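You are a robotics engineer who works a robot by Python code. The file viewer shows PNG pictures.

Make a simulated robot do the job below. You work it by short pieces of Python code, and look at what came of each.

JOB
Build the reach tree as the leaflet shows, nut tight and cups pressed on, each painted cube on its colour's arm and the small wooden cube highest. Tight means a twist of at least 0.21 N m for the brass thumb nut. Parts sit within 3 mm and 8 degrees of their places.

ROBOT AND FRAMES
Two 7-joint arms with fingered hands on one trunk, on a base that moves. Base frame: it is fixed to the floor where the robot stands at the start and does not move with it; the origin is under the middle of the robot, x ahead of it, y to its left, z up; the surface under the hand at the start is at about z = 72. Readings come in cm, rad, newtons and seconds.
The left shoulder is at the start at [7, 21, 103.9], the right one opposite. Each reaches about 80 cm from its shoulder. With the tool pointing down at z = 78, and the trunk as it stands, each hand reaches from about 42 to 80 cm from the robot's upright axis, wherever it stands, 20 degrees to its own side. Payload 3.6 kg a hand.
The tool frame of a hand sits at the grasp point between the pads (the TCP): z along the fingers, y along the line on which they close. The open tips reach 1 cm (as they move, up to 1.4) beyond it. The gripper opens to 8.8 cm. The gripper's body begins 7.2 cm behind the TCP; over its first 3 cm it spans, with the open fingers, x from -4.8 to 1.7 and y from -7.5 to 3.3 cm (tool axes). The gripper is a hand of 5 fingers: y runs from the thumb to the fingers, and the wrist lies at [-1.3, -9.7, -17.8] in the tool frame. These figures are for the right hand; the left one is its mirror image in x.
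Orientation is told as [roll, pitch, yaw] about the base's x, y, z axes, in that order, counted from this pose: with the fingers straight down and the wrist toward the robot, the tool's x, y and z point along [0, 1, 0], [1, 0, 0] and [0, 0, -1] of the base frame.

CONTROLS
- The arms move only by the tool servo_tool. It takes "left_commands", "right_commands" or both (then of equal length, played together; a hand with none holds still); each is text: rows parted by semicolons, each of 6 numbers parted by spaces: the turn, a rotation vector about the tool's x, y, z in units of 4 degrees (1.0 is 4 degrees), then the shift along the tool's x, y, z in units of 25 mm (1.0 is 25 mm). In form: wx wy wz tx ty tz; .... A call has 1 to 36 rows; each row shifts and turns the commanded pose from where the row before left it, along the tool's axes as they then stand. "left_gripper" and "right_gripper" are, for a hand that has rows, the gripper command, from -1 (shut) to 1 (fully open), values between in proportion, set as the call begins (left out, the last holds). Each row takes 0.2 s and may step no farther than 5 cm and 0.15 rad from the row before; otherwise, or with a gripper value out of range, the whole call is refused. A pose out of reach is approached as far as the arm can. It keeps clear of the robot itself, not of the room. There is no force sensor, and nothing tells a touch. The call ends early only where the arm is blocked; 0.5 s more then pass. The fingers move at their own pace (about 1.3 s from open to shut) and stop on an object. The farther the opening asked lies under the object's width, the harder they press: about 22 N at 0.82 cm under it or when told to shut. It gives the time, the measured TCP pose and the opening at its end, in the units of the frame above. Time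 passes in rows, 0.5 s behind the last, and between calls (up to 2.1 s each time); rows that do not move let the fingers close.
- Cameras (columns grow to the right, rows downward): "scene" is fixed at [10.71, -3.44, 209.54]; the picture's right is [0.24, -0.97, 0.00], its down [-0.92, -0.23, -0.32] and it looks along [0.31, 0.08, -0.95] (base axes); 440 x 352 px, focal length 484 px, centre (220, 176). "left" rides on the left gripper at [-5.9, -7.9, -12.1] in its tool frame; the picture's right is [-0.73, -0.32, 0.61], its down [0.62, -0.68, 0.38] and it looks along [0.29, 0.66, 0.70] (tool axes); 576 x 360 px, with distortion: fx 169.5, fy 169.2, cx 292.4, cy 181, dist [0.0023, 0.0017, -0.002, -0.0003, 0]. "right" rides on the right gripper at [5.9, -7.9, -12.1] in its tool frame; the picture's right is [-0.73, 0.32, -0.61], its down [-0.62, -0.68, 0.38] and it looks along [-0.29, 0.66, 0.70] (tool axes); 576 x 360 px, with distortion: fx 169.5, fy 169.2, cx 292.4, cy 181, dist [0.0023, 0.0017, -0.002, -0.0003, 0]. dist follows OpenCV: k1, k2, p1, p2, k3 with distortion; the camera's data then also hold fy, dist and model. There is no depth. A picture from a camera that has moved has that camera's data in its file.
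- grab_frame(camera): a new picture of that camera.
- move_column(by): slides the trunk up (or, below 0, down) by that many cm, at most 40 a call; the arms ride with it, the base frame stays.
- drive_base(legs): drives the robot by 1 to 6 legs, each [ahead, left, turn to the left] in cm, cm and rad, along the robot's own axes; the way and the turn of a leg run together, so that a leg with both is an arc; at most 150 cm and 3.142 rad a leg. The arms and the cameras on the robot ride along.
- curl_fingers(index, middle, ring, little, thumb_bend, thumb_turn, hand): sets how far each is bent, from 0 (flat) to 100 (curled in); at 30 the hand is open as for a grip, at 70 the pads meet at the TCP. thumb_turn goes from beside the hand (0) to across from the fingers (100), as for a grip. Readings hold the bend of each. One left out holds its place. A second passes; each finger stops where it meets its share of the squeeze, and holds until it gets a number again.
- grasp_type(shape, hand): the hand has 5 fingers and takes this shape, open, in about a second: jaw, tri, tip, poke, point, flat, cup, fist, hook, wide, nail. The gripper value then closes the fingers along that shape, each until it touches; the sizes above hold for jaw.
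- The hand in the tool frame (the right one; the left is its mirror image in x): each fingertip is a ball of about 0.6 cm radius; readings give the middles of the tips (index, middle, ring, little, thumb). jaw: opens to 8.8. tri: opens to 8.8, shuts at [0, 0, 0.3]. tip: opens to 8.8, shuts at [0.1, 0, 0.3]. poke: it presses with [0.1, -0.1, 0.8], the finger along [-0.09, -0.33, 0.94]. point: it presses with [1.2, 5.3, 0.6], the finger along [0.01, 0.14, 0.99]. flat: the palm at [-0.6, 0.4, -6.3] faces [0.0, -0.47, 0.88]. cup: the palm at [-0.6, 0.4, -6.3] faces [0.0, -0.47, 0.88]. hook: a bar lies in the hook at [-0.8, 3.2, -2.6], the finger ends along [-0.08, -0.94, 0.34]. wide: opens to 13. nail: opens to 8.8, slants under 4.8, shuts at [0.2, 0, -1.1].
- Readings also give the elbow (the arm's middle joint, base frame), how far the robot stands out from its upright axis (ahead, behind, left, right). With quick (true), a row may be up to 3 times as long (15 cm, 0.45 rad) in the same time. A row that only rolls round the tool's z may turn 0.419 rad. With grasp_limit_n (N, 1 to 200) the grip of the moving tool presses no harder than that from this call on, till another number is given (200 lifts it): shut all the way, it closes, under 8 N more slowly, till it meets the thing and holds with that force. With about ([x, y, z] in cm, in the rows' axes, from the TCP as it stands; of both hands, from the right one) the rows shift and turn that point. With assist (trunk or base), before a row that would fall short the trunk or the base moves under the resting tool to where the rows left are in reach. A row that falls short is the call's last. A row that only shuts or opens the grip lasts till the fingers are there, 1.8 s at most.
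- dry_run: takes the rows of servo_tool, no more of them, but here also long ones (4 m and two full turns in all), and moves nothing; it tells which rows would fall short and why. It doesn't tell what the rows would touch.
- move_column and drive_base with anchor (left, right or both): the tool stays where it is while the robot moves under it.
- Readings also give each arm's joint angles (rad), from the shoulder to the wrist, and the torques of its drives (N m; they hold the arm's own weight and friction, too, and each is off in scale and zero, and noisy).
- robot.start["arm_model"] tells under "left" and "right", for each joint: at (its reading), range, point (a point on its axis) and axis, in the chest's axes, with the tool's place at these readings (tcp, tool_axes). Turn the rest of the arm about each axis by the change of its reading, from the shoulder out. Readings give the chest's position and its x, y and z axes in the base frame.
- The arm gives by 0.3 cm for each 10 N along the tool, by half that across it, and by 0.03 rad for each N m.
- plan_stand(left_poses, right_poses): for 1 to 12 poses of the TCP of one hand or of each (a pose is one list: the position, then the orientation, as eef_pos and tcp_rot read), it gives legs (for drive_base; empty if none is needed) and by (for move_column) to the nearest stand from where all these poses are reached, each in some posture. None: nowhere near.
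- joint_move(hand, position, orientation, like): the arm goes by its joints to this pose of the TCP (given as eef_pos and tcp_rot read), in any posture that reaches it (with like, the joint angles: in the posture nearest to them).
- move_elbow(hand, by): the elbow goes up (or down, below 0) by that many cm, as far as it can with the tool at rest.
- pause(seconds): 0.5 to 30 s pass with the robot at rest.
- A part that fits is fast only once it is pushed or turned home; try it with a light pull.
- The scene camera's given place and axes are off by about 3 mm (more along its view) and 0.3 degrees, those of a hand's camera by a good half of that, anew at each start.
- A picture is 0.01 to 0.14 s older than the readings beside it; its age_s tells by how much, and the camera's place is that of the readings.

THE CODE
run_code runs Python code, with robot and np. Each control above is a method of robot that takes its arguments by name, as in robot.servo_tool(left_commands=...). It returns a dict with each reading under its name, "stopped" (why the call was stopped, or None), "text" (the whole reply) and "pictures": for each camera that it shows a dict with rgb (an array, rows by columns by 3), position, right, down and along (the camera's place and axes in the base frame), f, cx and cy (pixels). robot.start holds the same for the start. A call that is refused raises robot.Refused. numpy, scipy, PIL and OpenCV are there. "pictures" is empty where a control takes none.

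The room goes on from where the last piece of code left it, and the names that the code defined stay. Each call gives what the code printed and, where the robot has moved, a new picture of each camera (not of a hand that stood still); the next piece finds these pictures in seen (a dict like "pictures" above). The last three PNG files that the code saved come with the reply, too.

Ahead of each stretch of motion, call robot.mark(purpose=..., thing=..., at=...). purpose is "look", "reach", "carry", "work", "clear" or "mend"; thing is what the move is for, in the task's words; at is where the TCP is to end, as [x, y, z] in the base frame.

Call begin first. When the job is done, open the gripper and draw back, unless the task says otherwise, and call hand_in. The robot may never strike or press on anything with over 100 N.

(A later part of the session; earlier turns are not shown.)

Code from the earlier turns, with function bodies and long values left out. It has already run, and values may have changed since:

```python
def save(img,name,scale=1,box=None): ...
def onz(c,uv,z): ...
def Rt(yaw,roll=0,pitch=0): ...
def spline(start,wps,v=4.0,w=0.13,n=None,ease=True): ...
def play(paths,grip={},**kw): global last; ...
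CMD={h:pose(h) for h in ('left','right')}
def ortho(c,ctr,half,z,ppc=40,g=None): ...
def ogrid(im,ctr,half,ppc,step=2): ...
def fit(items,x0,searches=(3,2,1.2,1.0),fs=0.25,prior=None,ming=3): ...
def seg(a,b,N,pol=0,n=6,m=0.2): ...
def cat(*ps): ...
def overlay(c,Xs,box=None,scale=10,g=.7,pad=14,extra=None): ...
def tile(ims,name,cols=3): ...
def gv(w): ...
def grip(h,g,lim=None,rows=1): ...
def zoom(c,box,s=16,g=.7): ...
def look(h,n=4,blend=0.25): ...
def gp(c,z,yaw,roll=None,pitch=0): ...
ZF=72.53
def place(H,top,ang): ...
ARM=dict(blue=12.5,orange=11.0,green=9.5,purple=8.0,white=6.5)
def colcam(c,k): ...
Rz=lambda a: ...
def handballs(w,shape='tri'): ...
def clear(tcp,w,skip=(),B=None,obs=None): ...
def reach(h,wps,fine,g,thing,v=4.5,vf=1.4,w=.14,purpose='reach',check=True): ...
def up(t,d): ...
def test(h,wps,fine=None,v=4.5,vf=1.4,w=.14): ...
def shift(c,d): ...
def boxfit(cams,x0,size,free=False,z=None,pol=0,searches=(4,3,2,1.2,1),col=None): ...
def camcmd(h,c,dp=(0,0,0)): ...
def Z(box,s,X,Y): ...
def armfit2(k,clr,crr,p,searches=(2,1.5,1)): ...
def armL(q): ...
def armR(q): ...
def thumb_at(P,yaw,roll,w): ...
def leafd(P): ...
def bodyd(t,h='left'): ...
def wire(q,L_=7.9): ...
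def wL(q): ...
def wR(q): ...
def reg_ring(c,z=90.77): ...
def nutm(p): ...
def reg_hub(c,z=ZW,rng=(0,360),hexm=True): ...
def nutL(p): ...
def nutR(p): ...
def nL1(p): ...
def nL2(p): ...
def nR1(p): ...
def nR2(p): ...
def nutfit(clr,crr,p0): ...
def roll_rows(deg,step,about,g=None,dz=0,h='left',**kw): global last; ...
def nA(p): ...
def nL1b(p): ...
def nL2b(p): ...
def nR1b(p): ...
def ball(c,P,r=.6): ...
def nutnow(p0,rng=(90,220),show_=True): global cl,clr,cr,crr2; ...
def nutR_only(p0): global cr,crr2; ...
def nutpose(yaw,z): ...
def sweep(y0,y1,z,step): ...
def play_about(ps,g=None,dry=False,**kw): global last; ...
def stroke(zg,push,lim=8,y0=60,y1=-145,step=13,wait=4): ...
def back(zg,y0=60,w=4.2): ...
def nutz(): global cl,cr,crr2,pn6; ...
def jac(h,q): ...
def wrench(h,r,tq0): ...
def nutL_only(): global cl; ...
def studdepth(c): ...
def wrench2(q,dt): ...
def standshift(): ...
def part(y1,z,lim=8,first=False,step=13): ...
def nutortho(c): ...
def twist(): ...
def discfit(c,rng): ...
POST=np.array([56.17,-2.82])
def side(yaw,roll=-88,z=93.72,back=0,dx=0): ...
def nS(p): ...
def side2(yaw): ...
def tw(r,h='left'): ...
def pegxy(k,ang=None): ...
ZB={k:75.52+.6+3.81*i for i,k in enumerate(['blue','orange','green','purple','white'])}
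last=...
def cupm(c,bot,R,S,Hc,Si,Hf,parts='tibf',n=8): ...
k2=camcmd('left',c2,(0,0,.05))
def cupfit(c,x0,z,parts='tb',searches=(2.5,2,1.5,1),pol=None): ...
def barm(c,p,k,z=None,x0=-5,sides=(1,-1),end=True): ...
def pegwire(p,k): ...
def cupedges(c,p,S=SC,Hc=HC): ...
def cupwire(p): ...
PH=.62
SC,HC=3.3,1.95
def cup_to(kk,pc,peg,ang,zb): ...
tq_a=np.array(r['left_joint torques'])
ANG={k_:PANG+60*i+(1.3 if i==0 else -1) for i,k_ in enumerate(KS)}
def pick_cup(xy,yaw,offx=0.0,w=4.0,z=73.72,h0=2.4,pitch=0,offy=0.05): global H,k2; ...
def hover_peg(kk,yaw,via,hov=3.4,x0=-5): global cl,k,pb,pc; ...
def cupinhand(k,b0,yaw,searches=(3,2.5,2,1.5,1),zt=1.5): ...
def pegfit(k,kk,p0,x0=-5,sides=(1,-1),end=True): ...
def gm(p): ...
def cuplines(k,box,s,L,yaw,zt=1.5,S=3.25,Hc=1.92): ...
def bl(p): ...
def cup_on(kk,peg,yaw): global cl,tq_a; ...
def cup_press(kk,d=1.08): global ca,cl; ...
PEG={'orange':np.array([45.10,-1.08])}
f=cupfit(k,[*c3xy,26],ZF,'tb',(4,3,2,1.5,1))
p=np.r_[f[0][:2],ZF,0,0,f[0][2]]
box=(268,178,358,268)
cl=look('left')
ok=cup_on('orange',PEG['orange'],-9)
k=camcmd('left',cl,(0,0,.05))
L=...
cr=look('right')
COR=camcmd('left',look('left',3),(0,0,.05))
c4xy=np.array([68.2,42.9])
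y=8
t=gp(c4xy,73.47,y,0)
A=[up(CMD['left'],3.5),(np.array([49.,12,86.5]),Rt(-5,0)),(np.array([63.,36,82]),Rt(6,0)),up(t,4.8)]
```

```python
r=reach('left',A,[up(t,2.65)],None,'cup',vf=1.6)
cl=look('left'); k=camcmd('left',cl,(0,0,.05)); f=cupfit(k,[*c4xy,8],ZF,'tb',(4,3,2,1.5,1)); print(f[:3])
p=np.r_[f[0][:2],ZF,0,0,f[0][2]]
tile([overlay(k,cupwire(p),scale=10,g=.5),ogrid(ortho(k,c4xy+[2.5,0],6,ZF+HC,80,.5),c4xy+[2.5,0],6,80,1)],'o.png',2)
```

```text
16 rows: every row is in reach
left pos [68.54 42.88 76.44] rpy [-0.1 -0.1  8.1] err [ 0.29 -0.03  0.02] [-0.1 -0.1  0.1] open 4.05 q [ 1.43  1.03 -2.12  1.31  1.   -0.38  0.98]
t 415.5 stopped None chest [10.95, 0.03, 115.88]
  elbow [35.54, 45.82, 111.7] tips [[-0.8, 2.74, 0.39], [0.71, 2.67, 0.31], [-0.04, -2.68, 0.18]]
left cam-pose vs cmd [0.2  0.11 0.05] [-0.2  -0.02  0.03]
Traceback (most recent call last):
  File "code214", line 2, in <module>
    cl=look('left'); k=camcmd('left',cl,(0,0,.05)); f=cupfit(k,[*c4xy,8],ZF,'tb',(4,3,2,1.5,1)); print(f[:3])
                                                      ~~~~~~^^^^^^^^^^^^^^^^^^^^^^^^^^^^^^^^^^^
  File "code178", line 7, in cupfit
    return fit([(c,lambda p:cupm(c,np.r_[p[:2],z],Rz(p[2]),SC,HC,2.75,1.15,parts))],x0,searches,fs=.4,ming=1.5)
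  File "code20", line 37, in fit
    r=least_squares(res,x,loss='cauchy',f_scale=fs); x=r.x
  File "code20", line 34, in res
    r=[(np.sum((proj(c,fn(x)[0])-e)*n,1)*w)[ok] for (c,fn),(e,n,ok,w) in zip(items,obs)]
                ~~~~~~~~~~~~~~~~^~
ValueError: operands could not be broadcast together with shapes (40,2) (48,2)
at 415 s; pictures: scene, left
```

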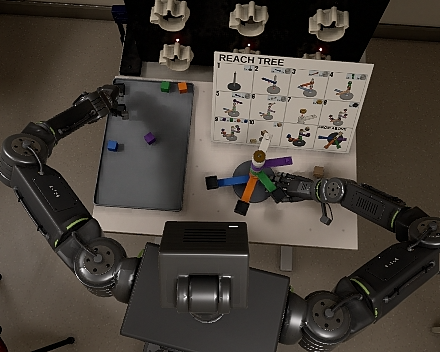

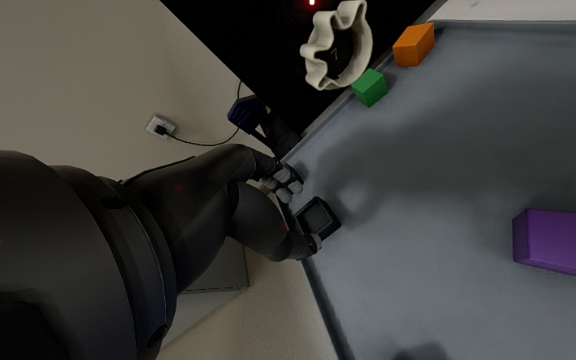

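```python
K4=k
for a in (10,14,18):
    try: f=cupfit(k,[68.3,42.9,a],ZF,'tb',(3,2,1.5,1)); print(f[:3])
    except Exception as e: print(a,e)
p=np.r_[f[0][:2],ZF,0,0,f[0][2]]
tile([overlay(k,cupwire(p),scale=10,g=.5),ogrid(ortho(k,c4xy,4,ZF+HC,100,.5),c4xy,4,100,1)],'o.png',2)
```

```text
(array([68.43, 42.82, 11.19]), 0.1411370931596966, 38)
14 operands could not be broadcast together with shapes (40,2) (48,2) 
(array([68.43, 42.82, 11.19]), 0.14113650688850304, 38)
at 415 s; pictures: o.png
```

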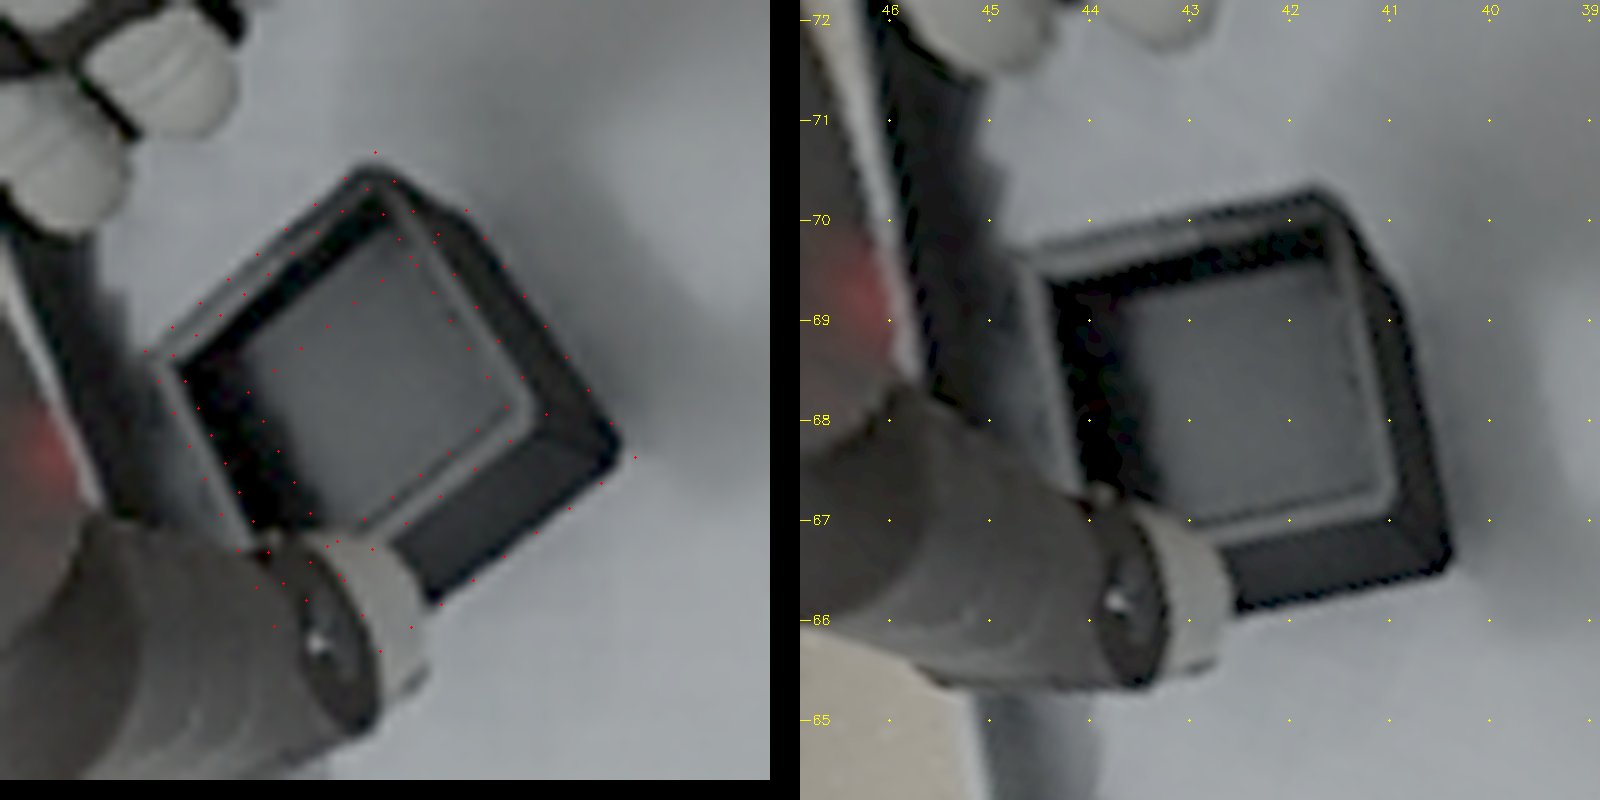

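```python
def treepts(cups=('blue','orange','green')):
    o=[]; c=np.array(POST)-[.2,.03]
    for z in np.arange(74,94.4,.3):
        for a in np.radians(np.arange(0,360,15)): o.append([*(c+1.65*np.array([np.cos(a),np.sin(a)])),z,0])
    for i,kk in enumerate(ZB):
        R=Rz(ANG[kk])[:2,:2]
        for x in np.arange(1.5,ARM[kk]+1.41,.2):
            for y in (-1.05,-.5,0,.5,1.05):
                for z in (0,-.6): o.append([*(c+R@[x,y]),ZB[kk]+z,i+1])
        if kk in cups:
            for s in np.linspace(-1.63,1.63,12):
                for x,y in ((s,1.63),(s,-1.63),(1.63,s),(-1.63,s)):
                    for z in (0,1,1.95): o.append([*(c+R@[ARM[kk]+x,y]),ZB[kk]+z,i+11])
    return np.array(o)
def treed(t,w,T,skip=(),B=None,h='left'):
    B=(handballs(w) if B is None else B).copy()
    if h=='right': B[:,0]*=-1
    X=t[0]+B[:,:3]@t[1].T; T=T[~np.isin(T[:,3],skip)]
    D=np.linalg.norm(X[:,None]-T[None,:,:3],axis=2)-B[:,3:4]; i,j=np.unravel_index(D.argmin(),D.shape); return round(float(D[i,j]),2),int(T[j,3]),B[i].round(1)
T=treepts(); print(list(ZB))
for kk,ys in (('purple',(18.5,-71.5)),('white',(-11.5,-101.5,78.5))):
    pp=pegxy(kk,ANG[kk])-[.2,.03]
    for y in ys:
        tt=(np.r_[pp,ZB[kk]+1.3],Rt(y,0)); print(kk,y,treed(tt,4.2,T,skip=(list(ZB).index(kk)+1,)),bodyd(tt))
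```

```text
['blue', 'orange', 'green', 'purple', 'white']
purple 18.5 (1.81, 5, array([ 3.4,  1. , -3.4,  0.8])) {'cam': np.float64(28.8), 'wrist': np.float64(34.2), 'palm': np.float64(23.0), 'thumb': np.float64(23.3), 'knuck': np.float64(17.7)}
purple -71.5 (1.62, 0, array([ 0.3, -3.1, -6.2,  1.7])) {'cam': np.float64(29.1), 'wrist': np.float64(26.0), 'palm': np.float64(20.1), 'thumb': np.float64(20.4), 'knuck': np.float64(18.8)}
white -11.5 (0.72, 0, array([ 0. , -3.3, -1.8,  0.8])) {'cam': np.float64(28.9), 'wrist': np.float64(31.0), 'palm': np.float64(20.0), 'thumb': np.float64(20.9), 'knuck': np.float64(15.1)}
white -101.5 (4.15, 0, array([-0.7,  2.7,  0.2,  0.6])) {'cam': np.float64(23.0), 'wrist': np.float64(19.6), 'palm': np.float64(17.0), 'thumb': np.float64(16.4), 'knuck': np.float64(18.0)}
white 78.5 (1.56, 0, array([ 3.4,  1. , -3.4,  0.8])) {'cam': np.float64(18.3), 'wrist': np.float64(27.5), 'palm': np.float64(20.7), 'thumb': np.float64(18.8), 'knuck': np.float64(17.8)}
at 415 s; pictures: none, as the robot has not moved
```

```python
def pick2(xy,yaw,w,g,lim,z,h0,thing,offx=0.0,offy=0.0):
    global k2
    R=Rt(yaw,0); t=(np.r_[xy,z]-R@np.array([offx,offy,.3]),R)
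    robot.mark(purpose='reach',thing=thing,at=[round(float(v),1) for v in t[0]])
    r=play({'left':[up(t,h0*.68),up(t,h0*.28),t]},{} if w is None else {'left':gv(w)}); print('  ',[r['left_fingertips'][i] for i in (0,1,4)])
    if r['left_eef_pos'][2]-t[0][2]>0.3: print('held up?'); return None
    r=grip('left',gv(g),lim); print(r['left_bend'])
    k2=camcmd('left',look('left',3),(0,0,.05)); return r
r=pick2(np.array([68.42,42.82]),11.5,None,2.7,7,73.47,2.65,'cup',offy=.05)
save(zoom(k2,box,10,.5),'o.png'); zt=k2['tcp'][0][2]-ZF; pa=cupinhand(k2,np.array([68.42,42.82,0]),11.5,zt=zt)
```

```text
left pos [68.58 42.8  73.84] rpy [-0.3 -0.1 11.2] err [ 0.21 -0.01  0.07] [-0.3 -0.2 -0.3] open 4.05 q [ 1.33  0.98 -2.06  1.25  0.89 -0.39  1.12]
t 416.5 stopped None chest [10.95, 0.04, 115.88]
   [[-0.8, 2.74, 0.39], [0.71, 2.67, 0.31], [-0.04, -2.68, 0.18]]
left pos [68.59 42.78 73.83] rpy [-0.3 -0.1 11.2] err [ 0.22 -0.03  0.06] [-0.3 -0.2 -0.3] open 3.02 q [ 1.33  0.98 -2.06  1.25  0.88 -0.39  1.13]
t 417.8 stopped None chest [10.96, 0.02, 115.88]
  tips [[-0.9, 2.07, 0.24], [0.71, 2.1, 0.29], [2.03, -0.62, -5.06], [2.99, -0.66, -5.46], [-0.07, -2.06, 0.23]]
[56.0, 56.0, 98.0, 99.0, 56.0, 100.0]
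left cam-pose vs cmd [0.22 0.01 0.06] [-0.35 -0.15 -0.18]
cup (array([68.41, 42.8 , 72.53,  2.03,  0.56, 13.09]), 0.20727901393588777, 52) in tool [-0.01  0.03  1.29]
at 418 s; pictures: scene, left, o.png
```

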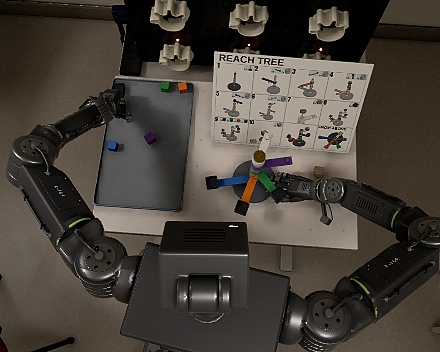

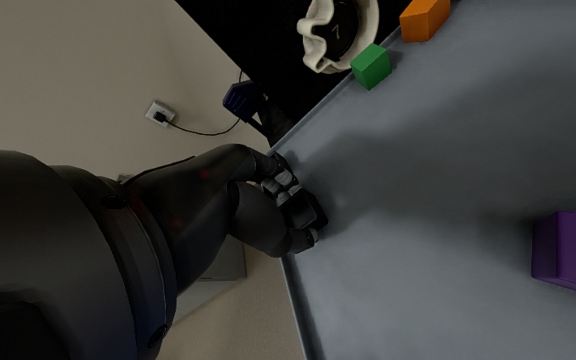

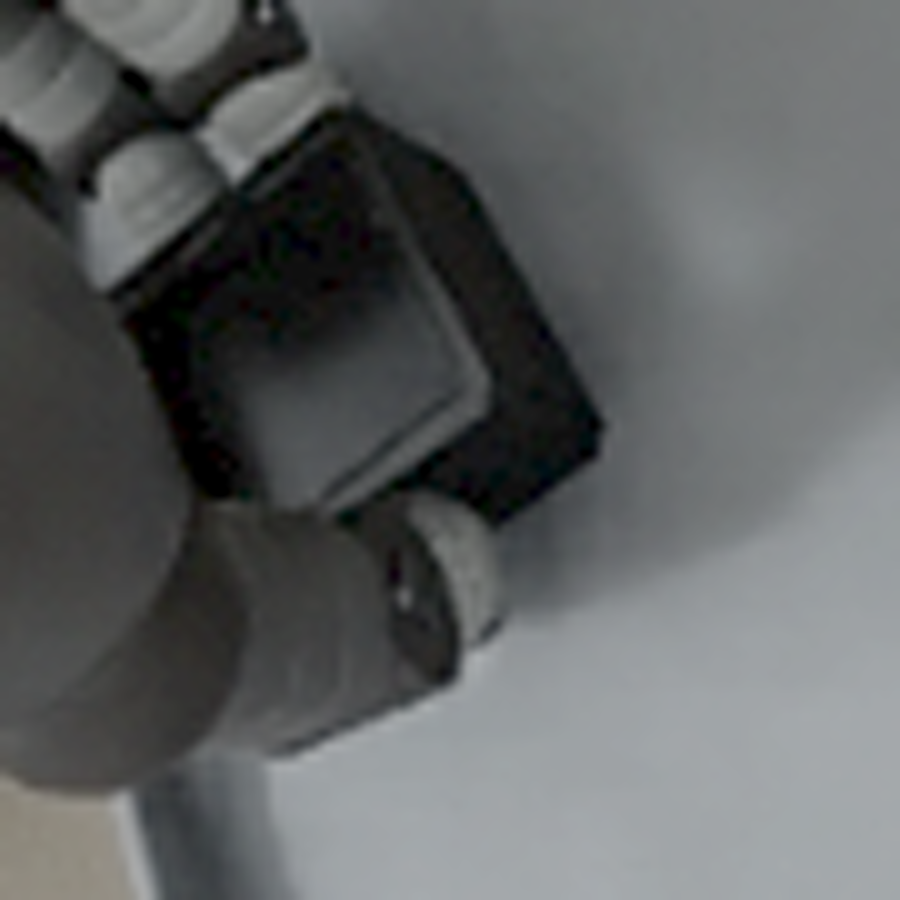

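```python
Rk=k2['tcp'][1]; H=(np.array([-0.04,0.06,1.29]),Rk.T@Rz(11.5))
CUPB=np.array([(x,y,1.0,.35) for x in (-1.4,0,1.4) for y in (-1.4,0,1.4)])
Pp=pegxy('purple',ANG['purple'])-[.2,.03]
W=[up(CMD['left'],3.5),place(H,(66,34,82),13),place(H,(61,14,93.5),16),place(H,(58.8,1.5,96.5),18),place(H,(58.4,-7.5,96.6),18.5),place(H,(*Pp,94.8),18.5),place(H,(*Pp,ZB['purple']+PH+3.4),18.5)]
ps=spline(CMD['left'],W,3.4,.14); B=np.vstack([handballs(3.0),CUPB]); d=[treed(p,3,T,B=B)[:2] for p in ps]; print(d)
if min(a for a,b in d)>1.0:
    r=reach('left',W,None,None,'cup for the purple arm',v=3.4,purpose='carry')
    cl=look('left'); k=camcmd('left',cl,(0,0,.05)); print(k['tcp'][0]+k['tcp'][1]@H[0])
    pb=np.r_[Pp,288.5]; box2=(280,175,380,275)
    tile([zoom(k,box,10,.5),overlay(k,pegwire(pb,'purple'),scale=9,g=.5,box=box2,extra=barm(k,pb,'purple')[0])],'o.png',2)
```

```text
[(32.63, 11), (31.59, 11), (29.16, 11), (26.62, 11), (24.19, 11), (21.86, 11), (19.83, 11), (18.17, 11), (17.01, 11), (16.45, 11), (16.12, 0), (13.15, 0), (9.92, 0), (6.78, 0), (3.92, 0), (2.21, 0), (2.1, 0), (2.21, 0), (3.58, 0), (3.73, 0), (2.74, 0)]
21 rows: every row is in reach
left pos [ 58.53 -10.7   93.  ] rpy [-0.1 -0.5 18.3] err [ 0.09 -0.29  0.14] [ 0.2 -0.4 -0.1] open 2.93 q [ 1.86 -0.14 -2.01  1.61  1.25 -1.4   2.14]
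t 423.4 stopped None chest [11.01, -0.0, 115.92]
  elbow [47.05, 14.48, 123.21] tips [[-0.9, 2.07, 0.24], [0.78, 2.09, 0.28], [-0.07, -2.06, 0.23]]
left cam-pose vs cmd [0.17 0.09 0.11] [-0.03 -0.28 -0.09]
[ 58.51 -10.44  91.62]
at 423 s; pictures: scene, left, o.png
```

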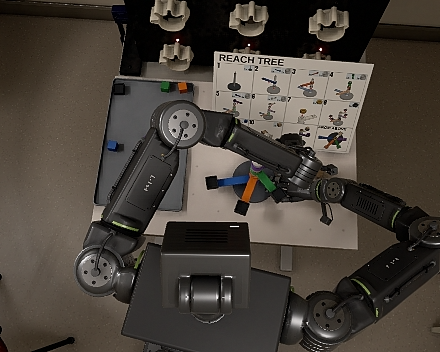

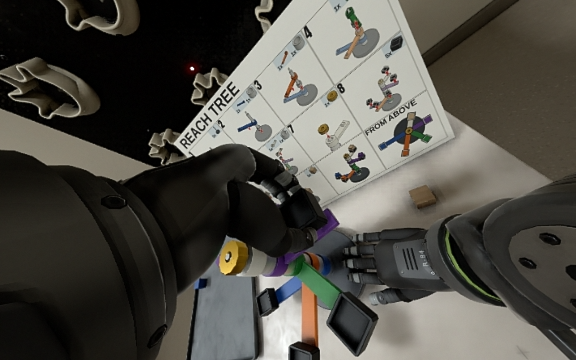

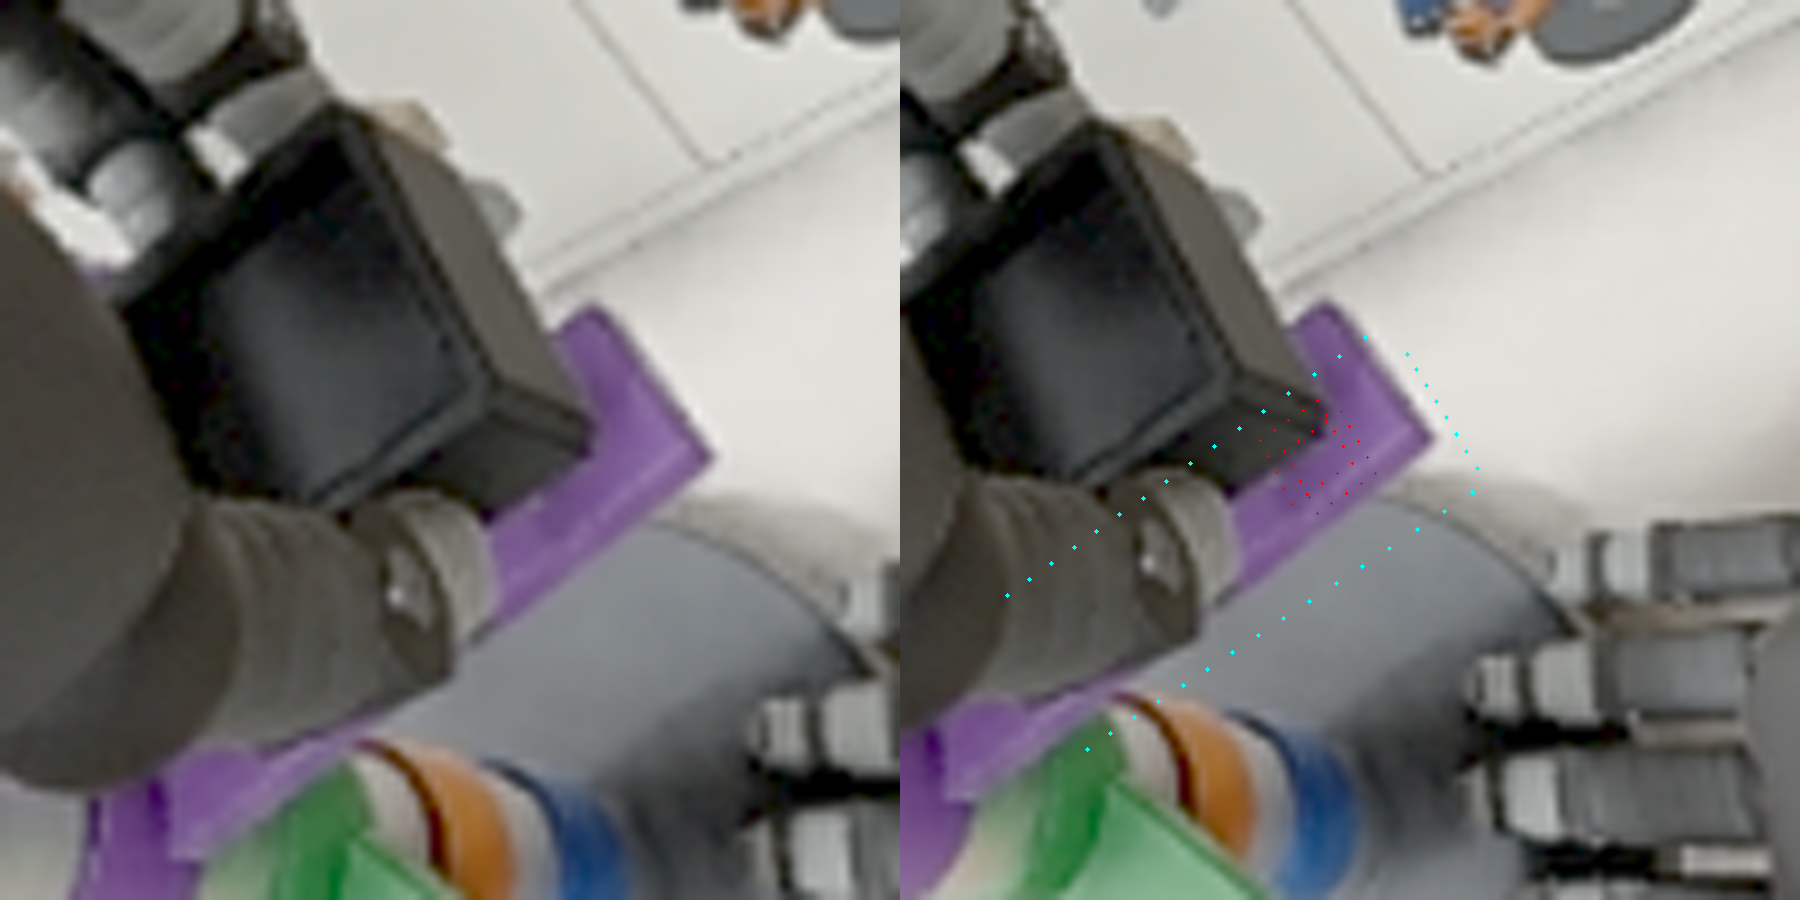

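```python
KP=k; zb=ZB['purple']
print(onz(k,Z(box,10,716,457),zb-.6),onz(k,Z(box,10,597,298),zb-.6),onz(k,Z(box,10,590,303),zb), onz(k,Z(box,10,400,712),zb-.6))
ims=[]
for kk,ctr,h in (('purple',(57,-7),7),('green',(53,-6),7)):
    ims.append(ogrid(ortho(k,ctr,h,ZB[kk],65,.6),ctr,h,65,1))
tile(ims,'o.png',2)
save(ogrid(ortho(k,(56,-3),4,94.3,100,.6),(56,-3),4,100,1),'o2.png')
```

```text
[ 58.63 -11.62  86.95] [ 60.86 -10.61  86.95] [ 60.56 -10.77  87.55] [56.73 -7.16 86.95]
at 423 s; pictures: o.png, o2.png
```

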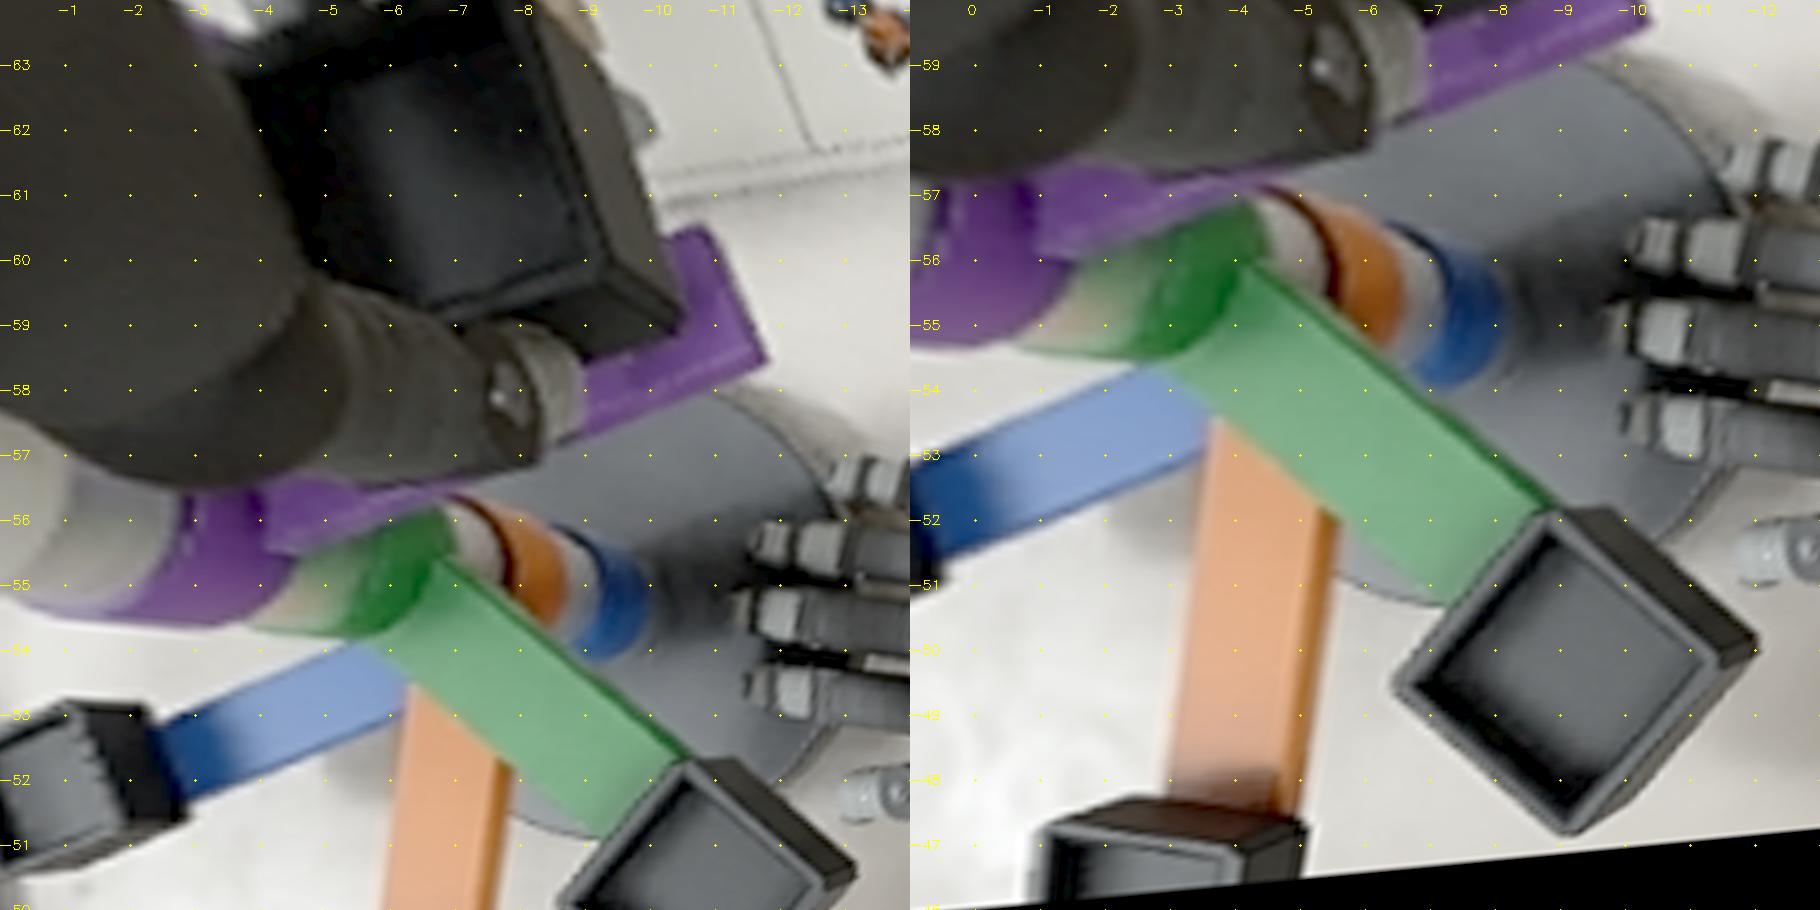

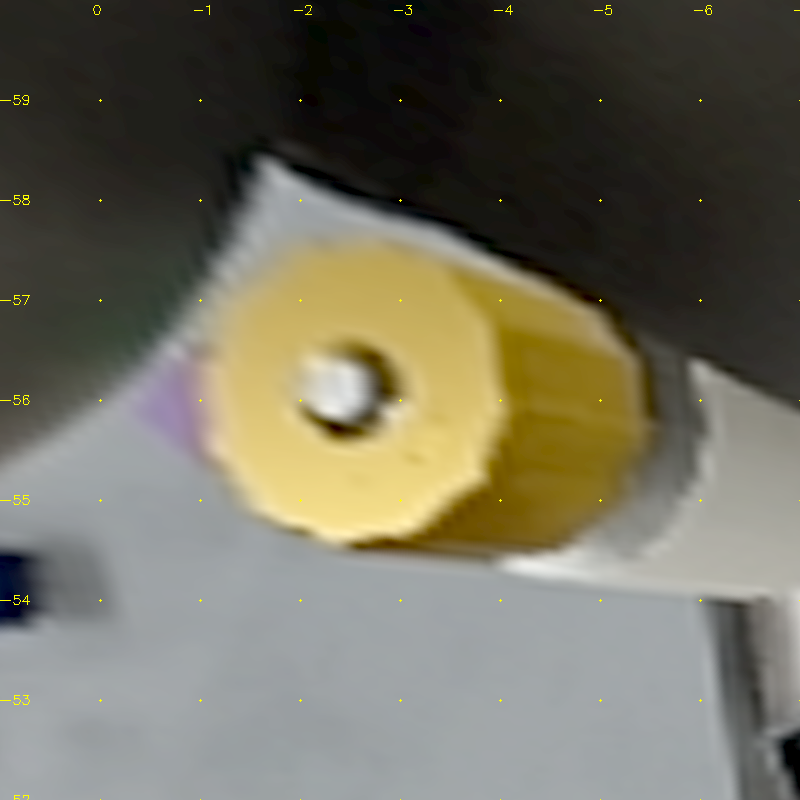

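```python
pcl=cuplines(k,box,10,{'ft':[(112,290),(325,112)],'sb':[(450,175),(595,420)],'nb':[(592,452),(495,515)],'st':[(368,140),(495,375)],'nt':[(478,410),(345,508)],'up':[(350,112),(440,165)]},18.5,zt=1.29)
pc=cupinhand(k,k['tcp'][0]+k['tcp'][1]@H[0],18.5,zt=1.29)
def pm(p):
    R=Rz(p[2]); o_=np.r_[p[:2],zb]
    return cat(seg(o_+R@[-2.8,-1.06,-.6],o_+R@[1.2,-1.06,-.6],R@[0,-1,0],-1,16,0),seg(o_+R@[1.4,.85,-.6],o_+R@[1.4,-.85,-.6],R[:,0],-1,8,0),seg(o_+R@[.75,1.06,0],o_+R@[1.25,1.06,0],R[:,1],-1,5,0))
fb=fit([(colcam(k,'purple'),pm)],[59.05,-9.91,293.2],(2,1.5,1),fs=.4); print(fb[:3]); pb=fb[0]
fb2=fit([(k,pm)],[59.05,-9.91,293.2],(2,1.5,1),fs=.4); print(fb2[:3])
tile([overlay(k,cupwire(pc),scale=10,g=.5,box=box),overlay(k,pegwire(pb,'purple'),scale=15,g=.6,box=(295,195,355,255),extra=pm(pb)[0])],'o.png',2)
```

```text
cup [ 58.56 -10.35  91.62   1.92  -1.57  19.39] in tool [0.02 0.14 1.29] tilt in tool [-2.1   1.33  0.01] res [-0.5 -0.2 -0.2 -0.2 -0.  -0.5  0.3 -0.   0.   0.  -0.1  0.3  0.1 -0.1]
cup (array([ 58.54, -10.32,  91.62,   3.52,  -0.05,  19.25]), 0.1792136842684357, 47) in tool [0.06 0.13 1.29]
(array([ 59.  ,  -9.86, 293.31]), 0.13340476384790864, 28)
(array([ 59.18,  -9.62, 293.49]), 0.11007256119844275, 26)
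at 423 s; pictures: o.png
```

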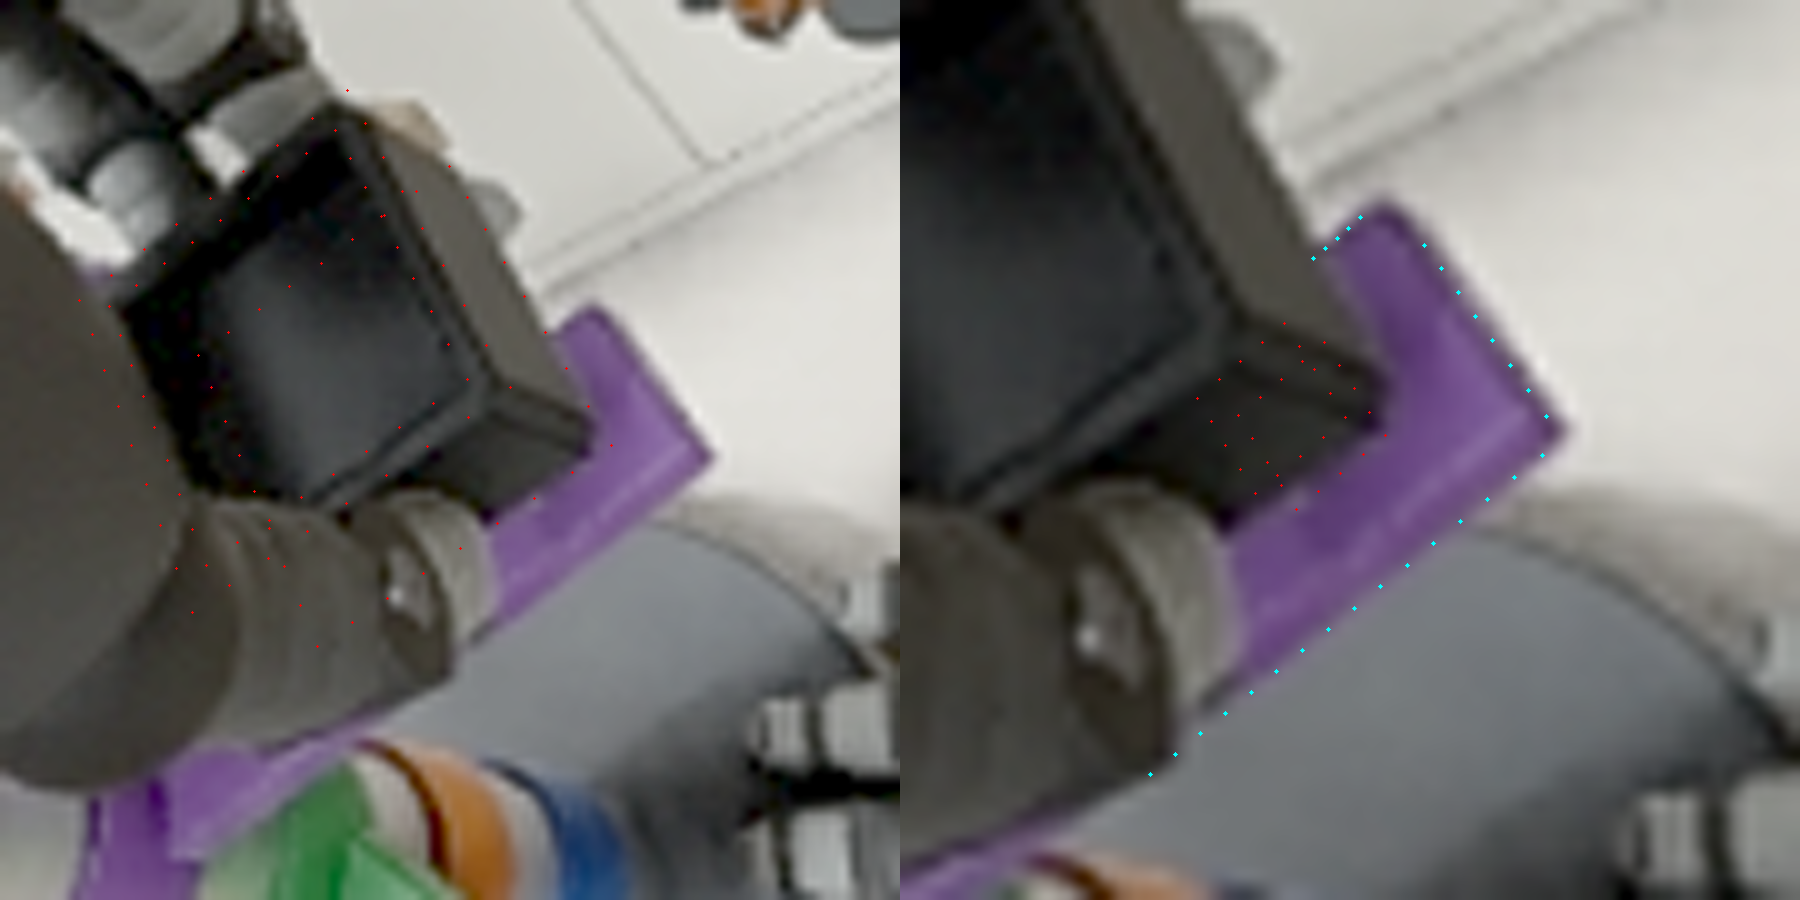

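```python
ANG['purple']=293.2; ANG['orange']=171.5; PEG['purple']=np.array([59.02,-9.86]); T=treepts()
pc=np.array([58.55,-10.34,91.62,2.0,-0.7,19.3])
t1=cup_to(k,pc,PEG['purple'],23.2,ZB['purple']); print(treed(t1,4.2,T,skip=(4,)))
ok=cup_on('purple',PEG['purple'],23.2); print(ok); save(zoom(cl,box,10,.5),'o.png')
```

```text
(1.17, 5, array([ 3.4,  1. , -3.4,  0.8]))
left pos [ 59.1  -10.18  89.13] rpy [-1.5  0.7 22.2] err [ 0.18 -0.27  0.04] [-0.1 -0.1 -0.1] open 2.88 q [ 1.76 -0.14 -2.04  1.56  1.19 -1.39  2.2 ]
t 425.3 stopped None chest [11.02, -0.03, 115.97]
   [[-0.66, 2.04, 0.36], [0.75, 1.99, 0.35], [-0.15, -2.04, 0.18]] [13.02  1.93  5.62 -1.51 -0.41 -0.35  0.02] ez 0.04 was 0.14
left cam-pose vs cmd [ 0.14 -0.08  0.14] [-0.06 -0.07 -0.14]
True
at 425 s; pictures: scene, left, o.png
```

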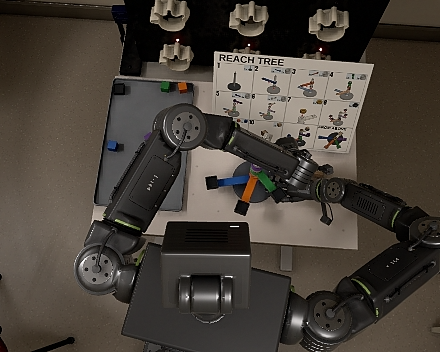

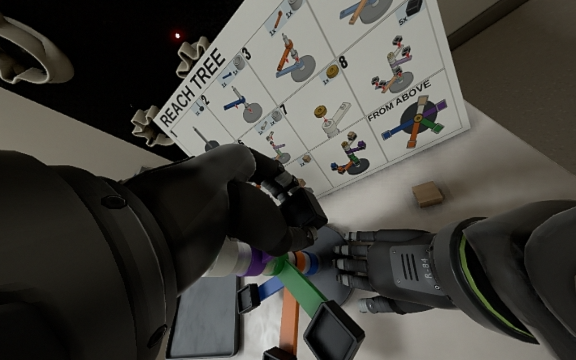

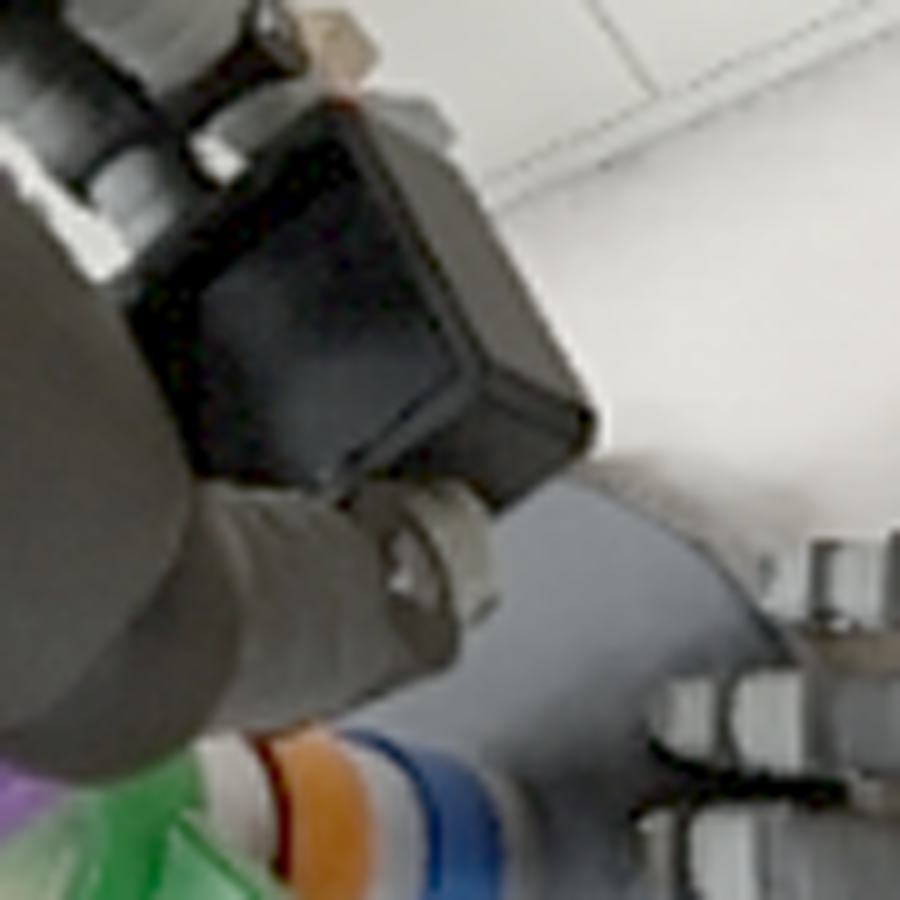

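```python
k=camcmd('left',cl,(0,0,.05)); L={'ft':[(112,288),(325,105)],'sb':[(455,170),(595,410)],'nb':[(592,442),(500,510)],'st':[(360,135),(487,358)],'nt':[(470,395),(345,495)],'up':[(350,108),(440,158)]}
for zt in (1.0,1.29,1.6): cuplines(k,box,10,L,23,zt=zt)
cr=look('right'); save(zoom(cr,(456,10,576,140),9,.5),'o.png')
```

```text
cup [ 58.92 -10.08  88.14  -1.83   0.83  24.42] in tool [-0.13 -0.05  1.  ] tilt in tool [ 1.46 -1.38 -0.02] res [-0.5 -0.9  0.1 -0.4 -0.5 -0.7 -0.   0.2  0.   0.1 -0.2  0.4 -0.1  0. ]
cup [59.06 -9.93 87.85 -1.75  0.1  23.89] in tool [-0.04  0.14  1.29] tilt in tool [ 0.76 -1.59  0.  ] res [-0.2 -0.4 -0.  -0.3 -0.1 -0.2 -0.1  0.2 -0.1  0.1 -0.1  0.3 -0.1  0. ]
cup [59.21 -9.78 87.54 -1.69 -0.63 23.34] in tool [0.05 0.34 1.59] tilt in tool [ 0.06 -1.8   0.02] res [ 0.3  0.2 -0.1 -0.1  0.3  0.3 -0.3  0.2 -0.2  0.1  0.   0.3 -0.1 -0. ]
right cam-pose vs cmd [0.23 0.25 0.75] [ 2.06 -0.86  0.03]
at 425 s; pictures: o.png
```

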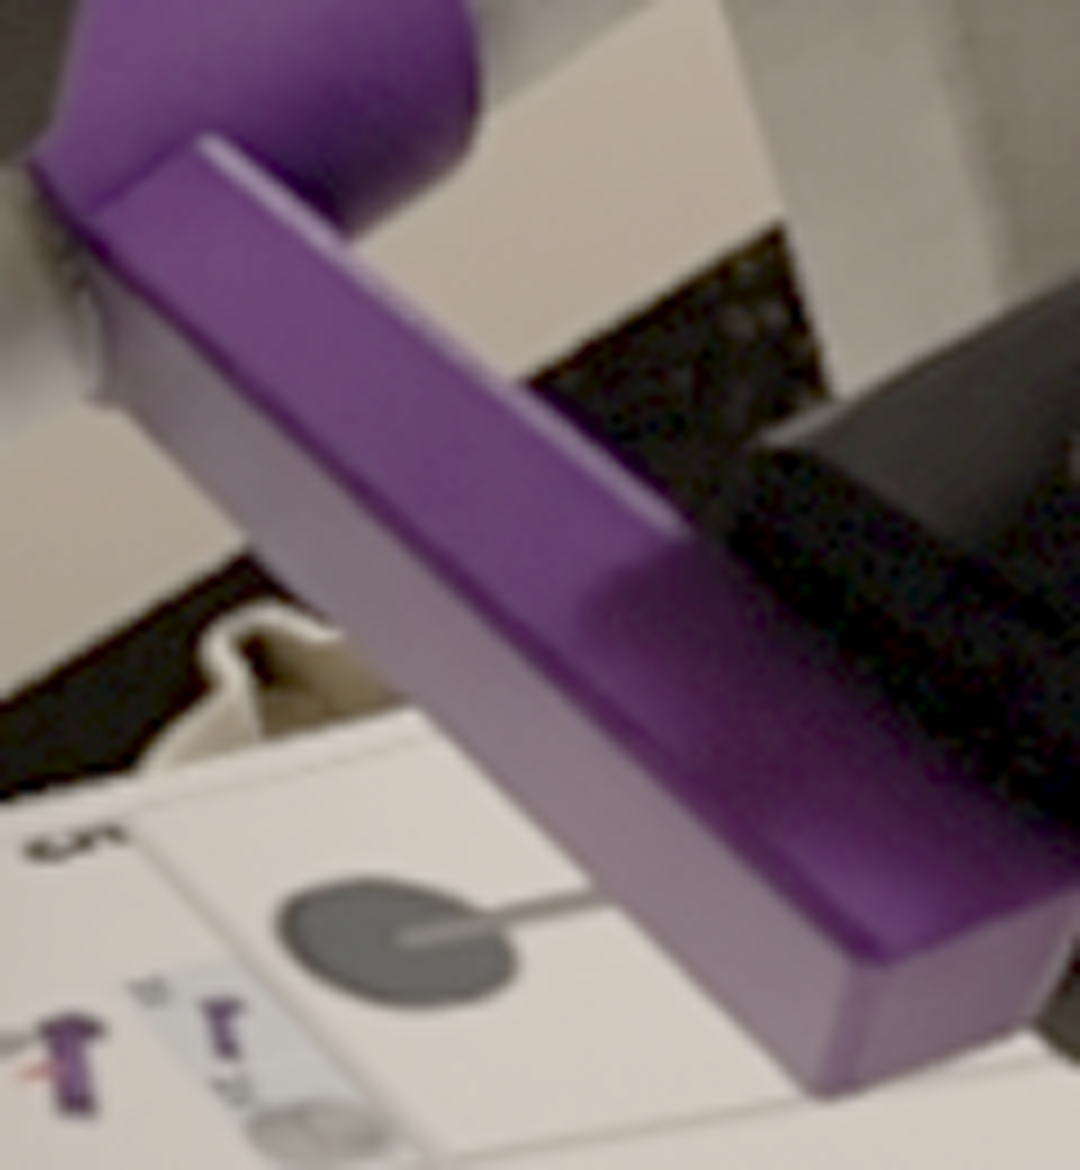

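```python
t0=CMD['left']; robot.mark(purpose='work',thing='cup on the purple arm',at=[round(float(v),1) for v in up(t0,-.45)[0]])
r=play({'left':[up(t0,-.25),up(t0,-.45)]}); print([r['left_fingertips'][i] for i in (0,1,4)],wrench2(r['left_joints'] if 'left_joints' in r else r['left_joint angles'],np.array(r['left_joint torques'])-tq_a) if False else r['left_joint torques'])
k=camcmd('left',look('left',3),(0,0,.05)); cr2=look('right'); tile([zoom(k,box,10,.5),zoom(cr2,(476,30,576,130),9,.45)],'o.png',2)
```

```text
left pos [ 59.1  -10.15  88.84] rpy [-1.5  0.5 22.2] err [ 0.18 -0.24  0.2 ] [ 0.  -0.3 -0.1] open 2.89 q [ 1.72 -0.14 -2.03  1.55  1.15 -1.41  2.2 ]
t 426.4 stopped None chest [10.97, -0.07, 116.45]
[[-0.65, 1.86, 0.38], [0.64, 2.0, 0.29], [-0.03, -2.12, 0.21]] [10.87, 1.95, 4.13, -1.65, -0.01, -0.27, -0.09]
left cam-pose vs cmd [ 0.12 -0.04  0.38] [-0.02 -0.34 -0.12]
right cam-pose vs cmd [0.18 0.29 0.78] [ 2.13 -0.9   0.04]
at 426 s; pictures: scene, o.png
```

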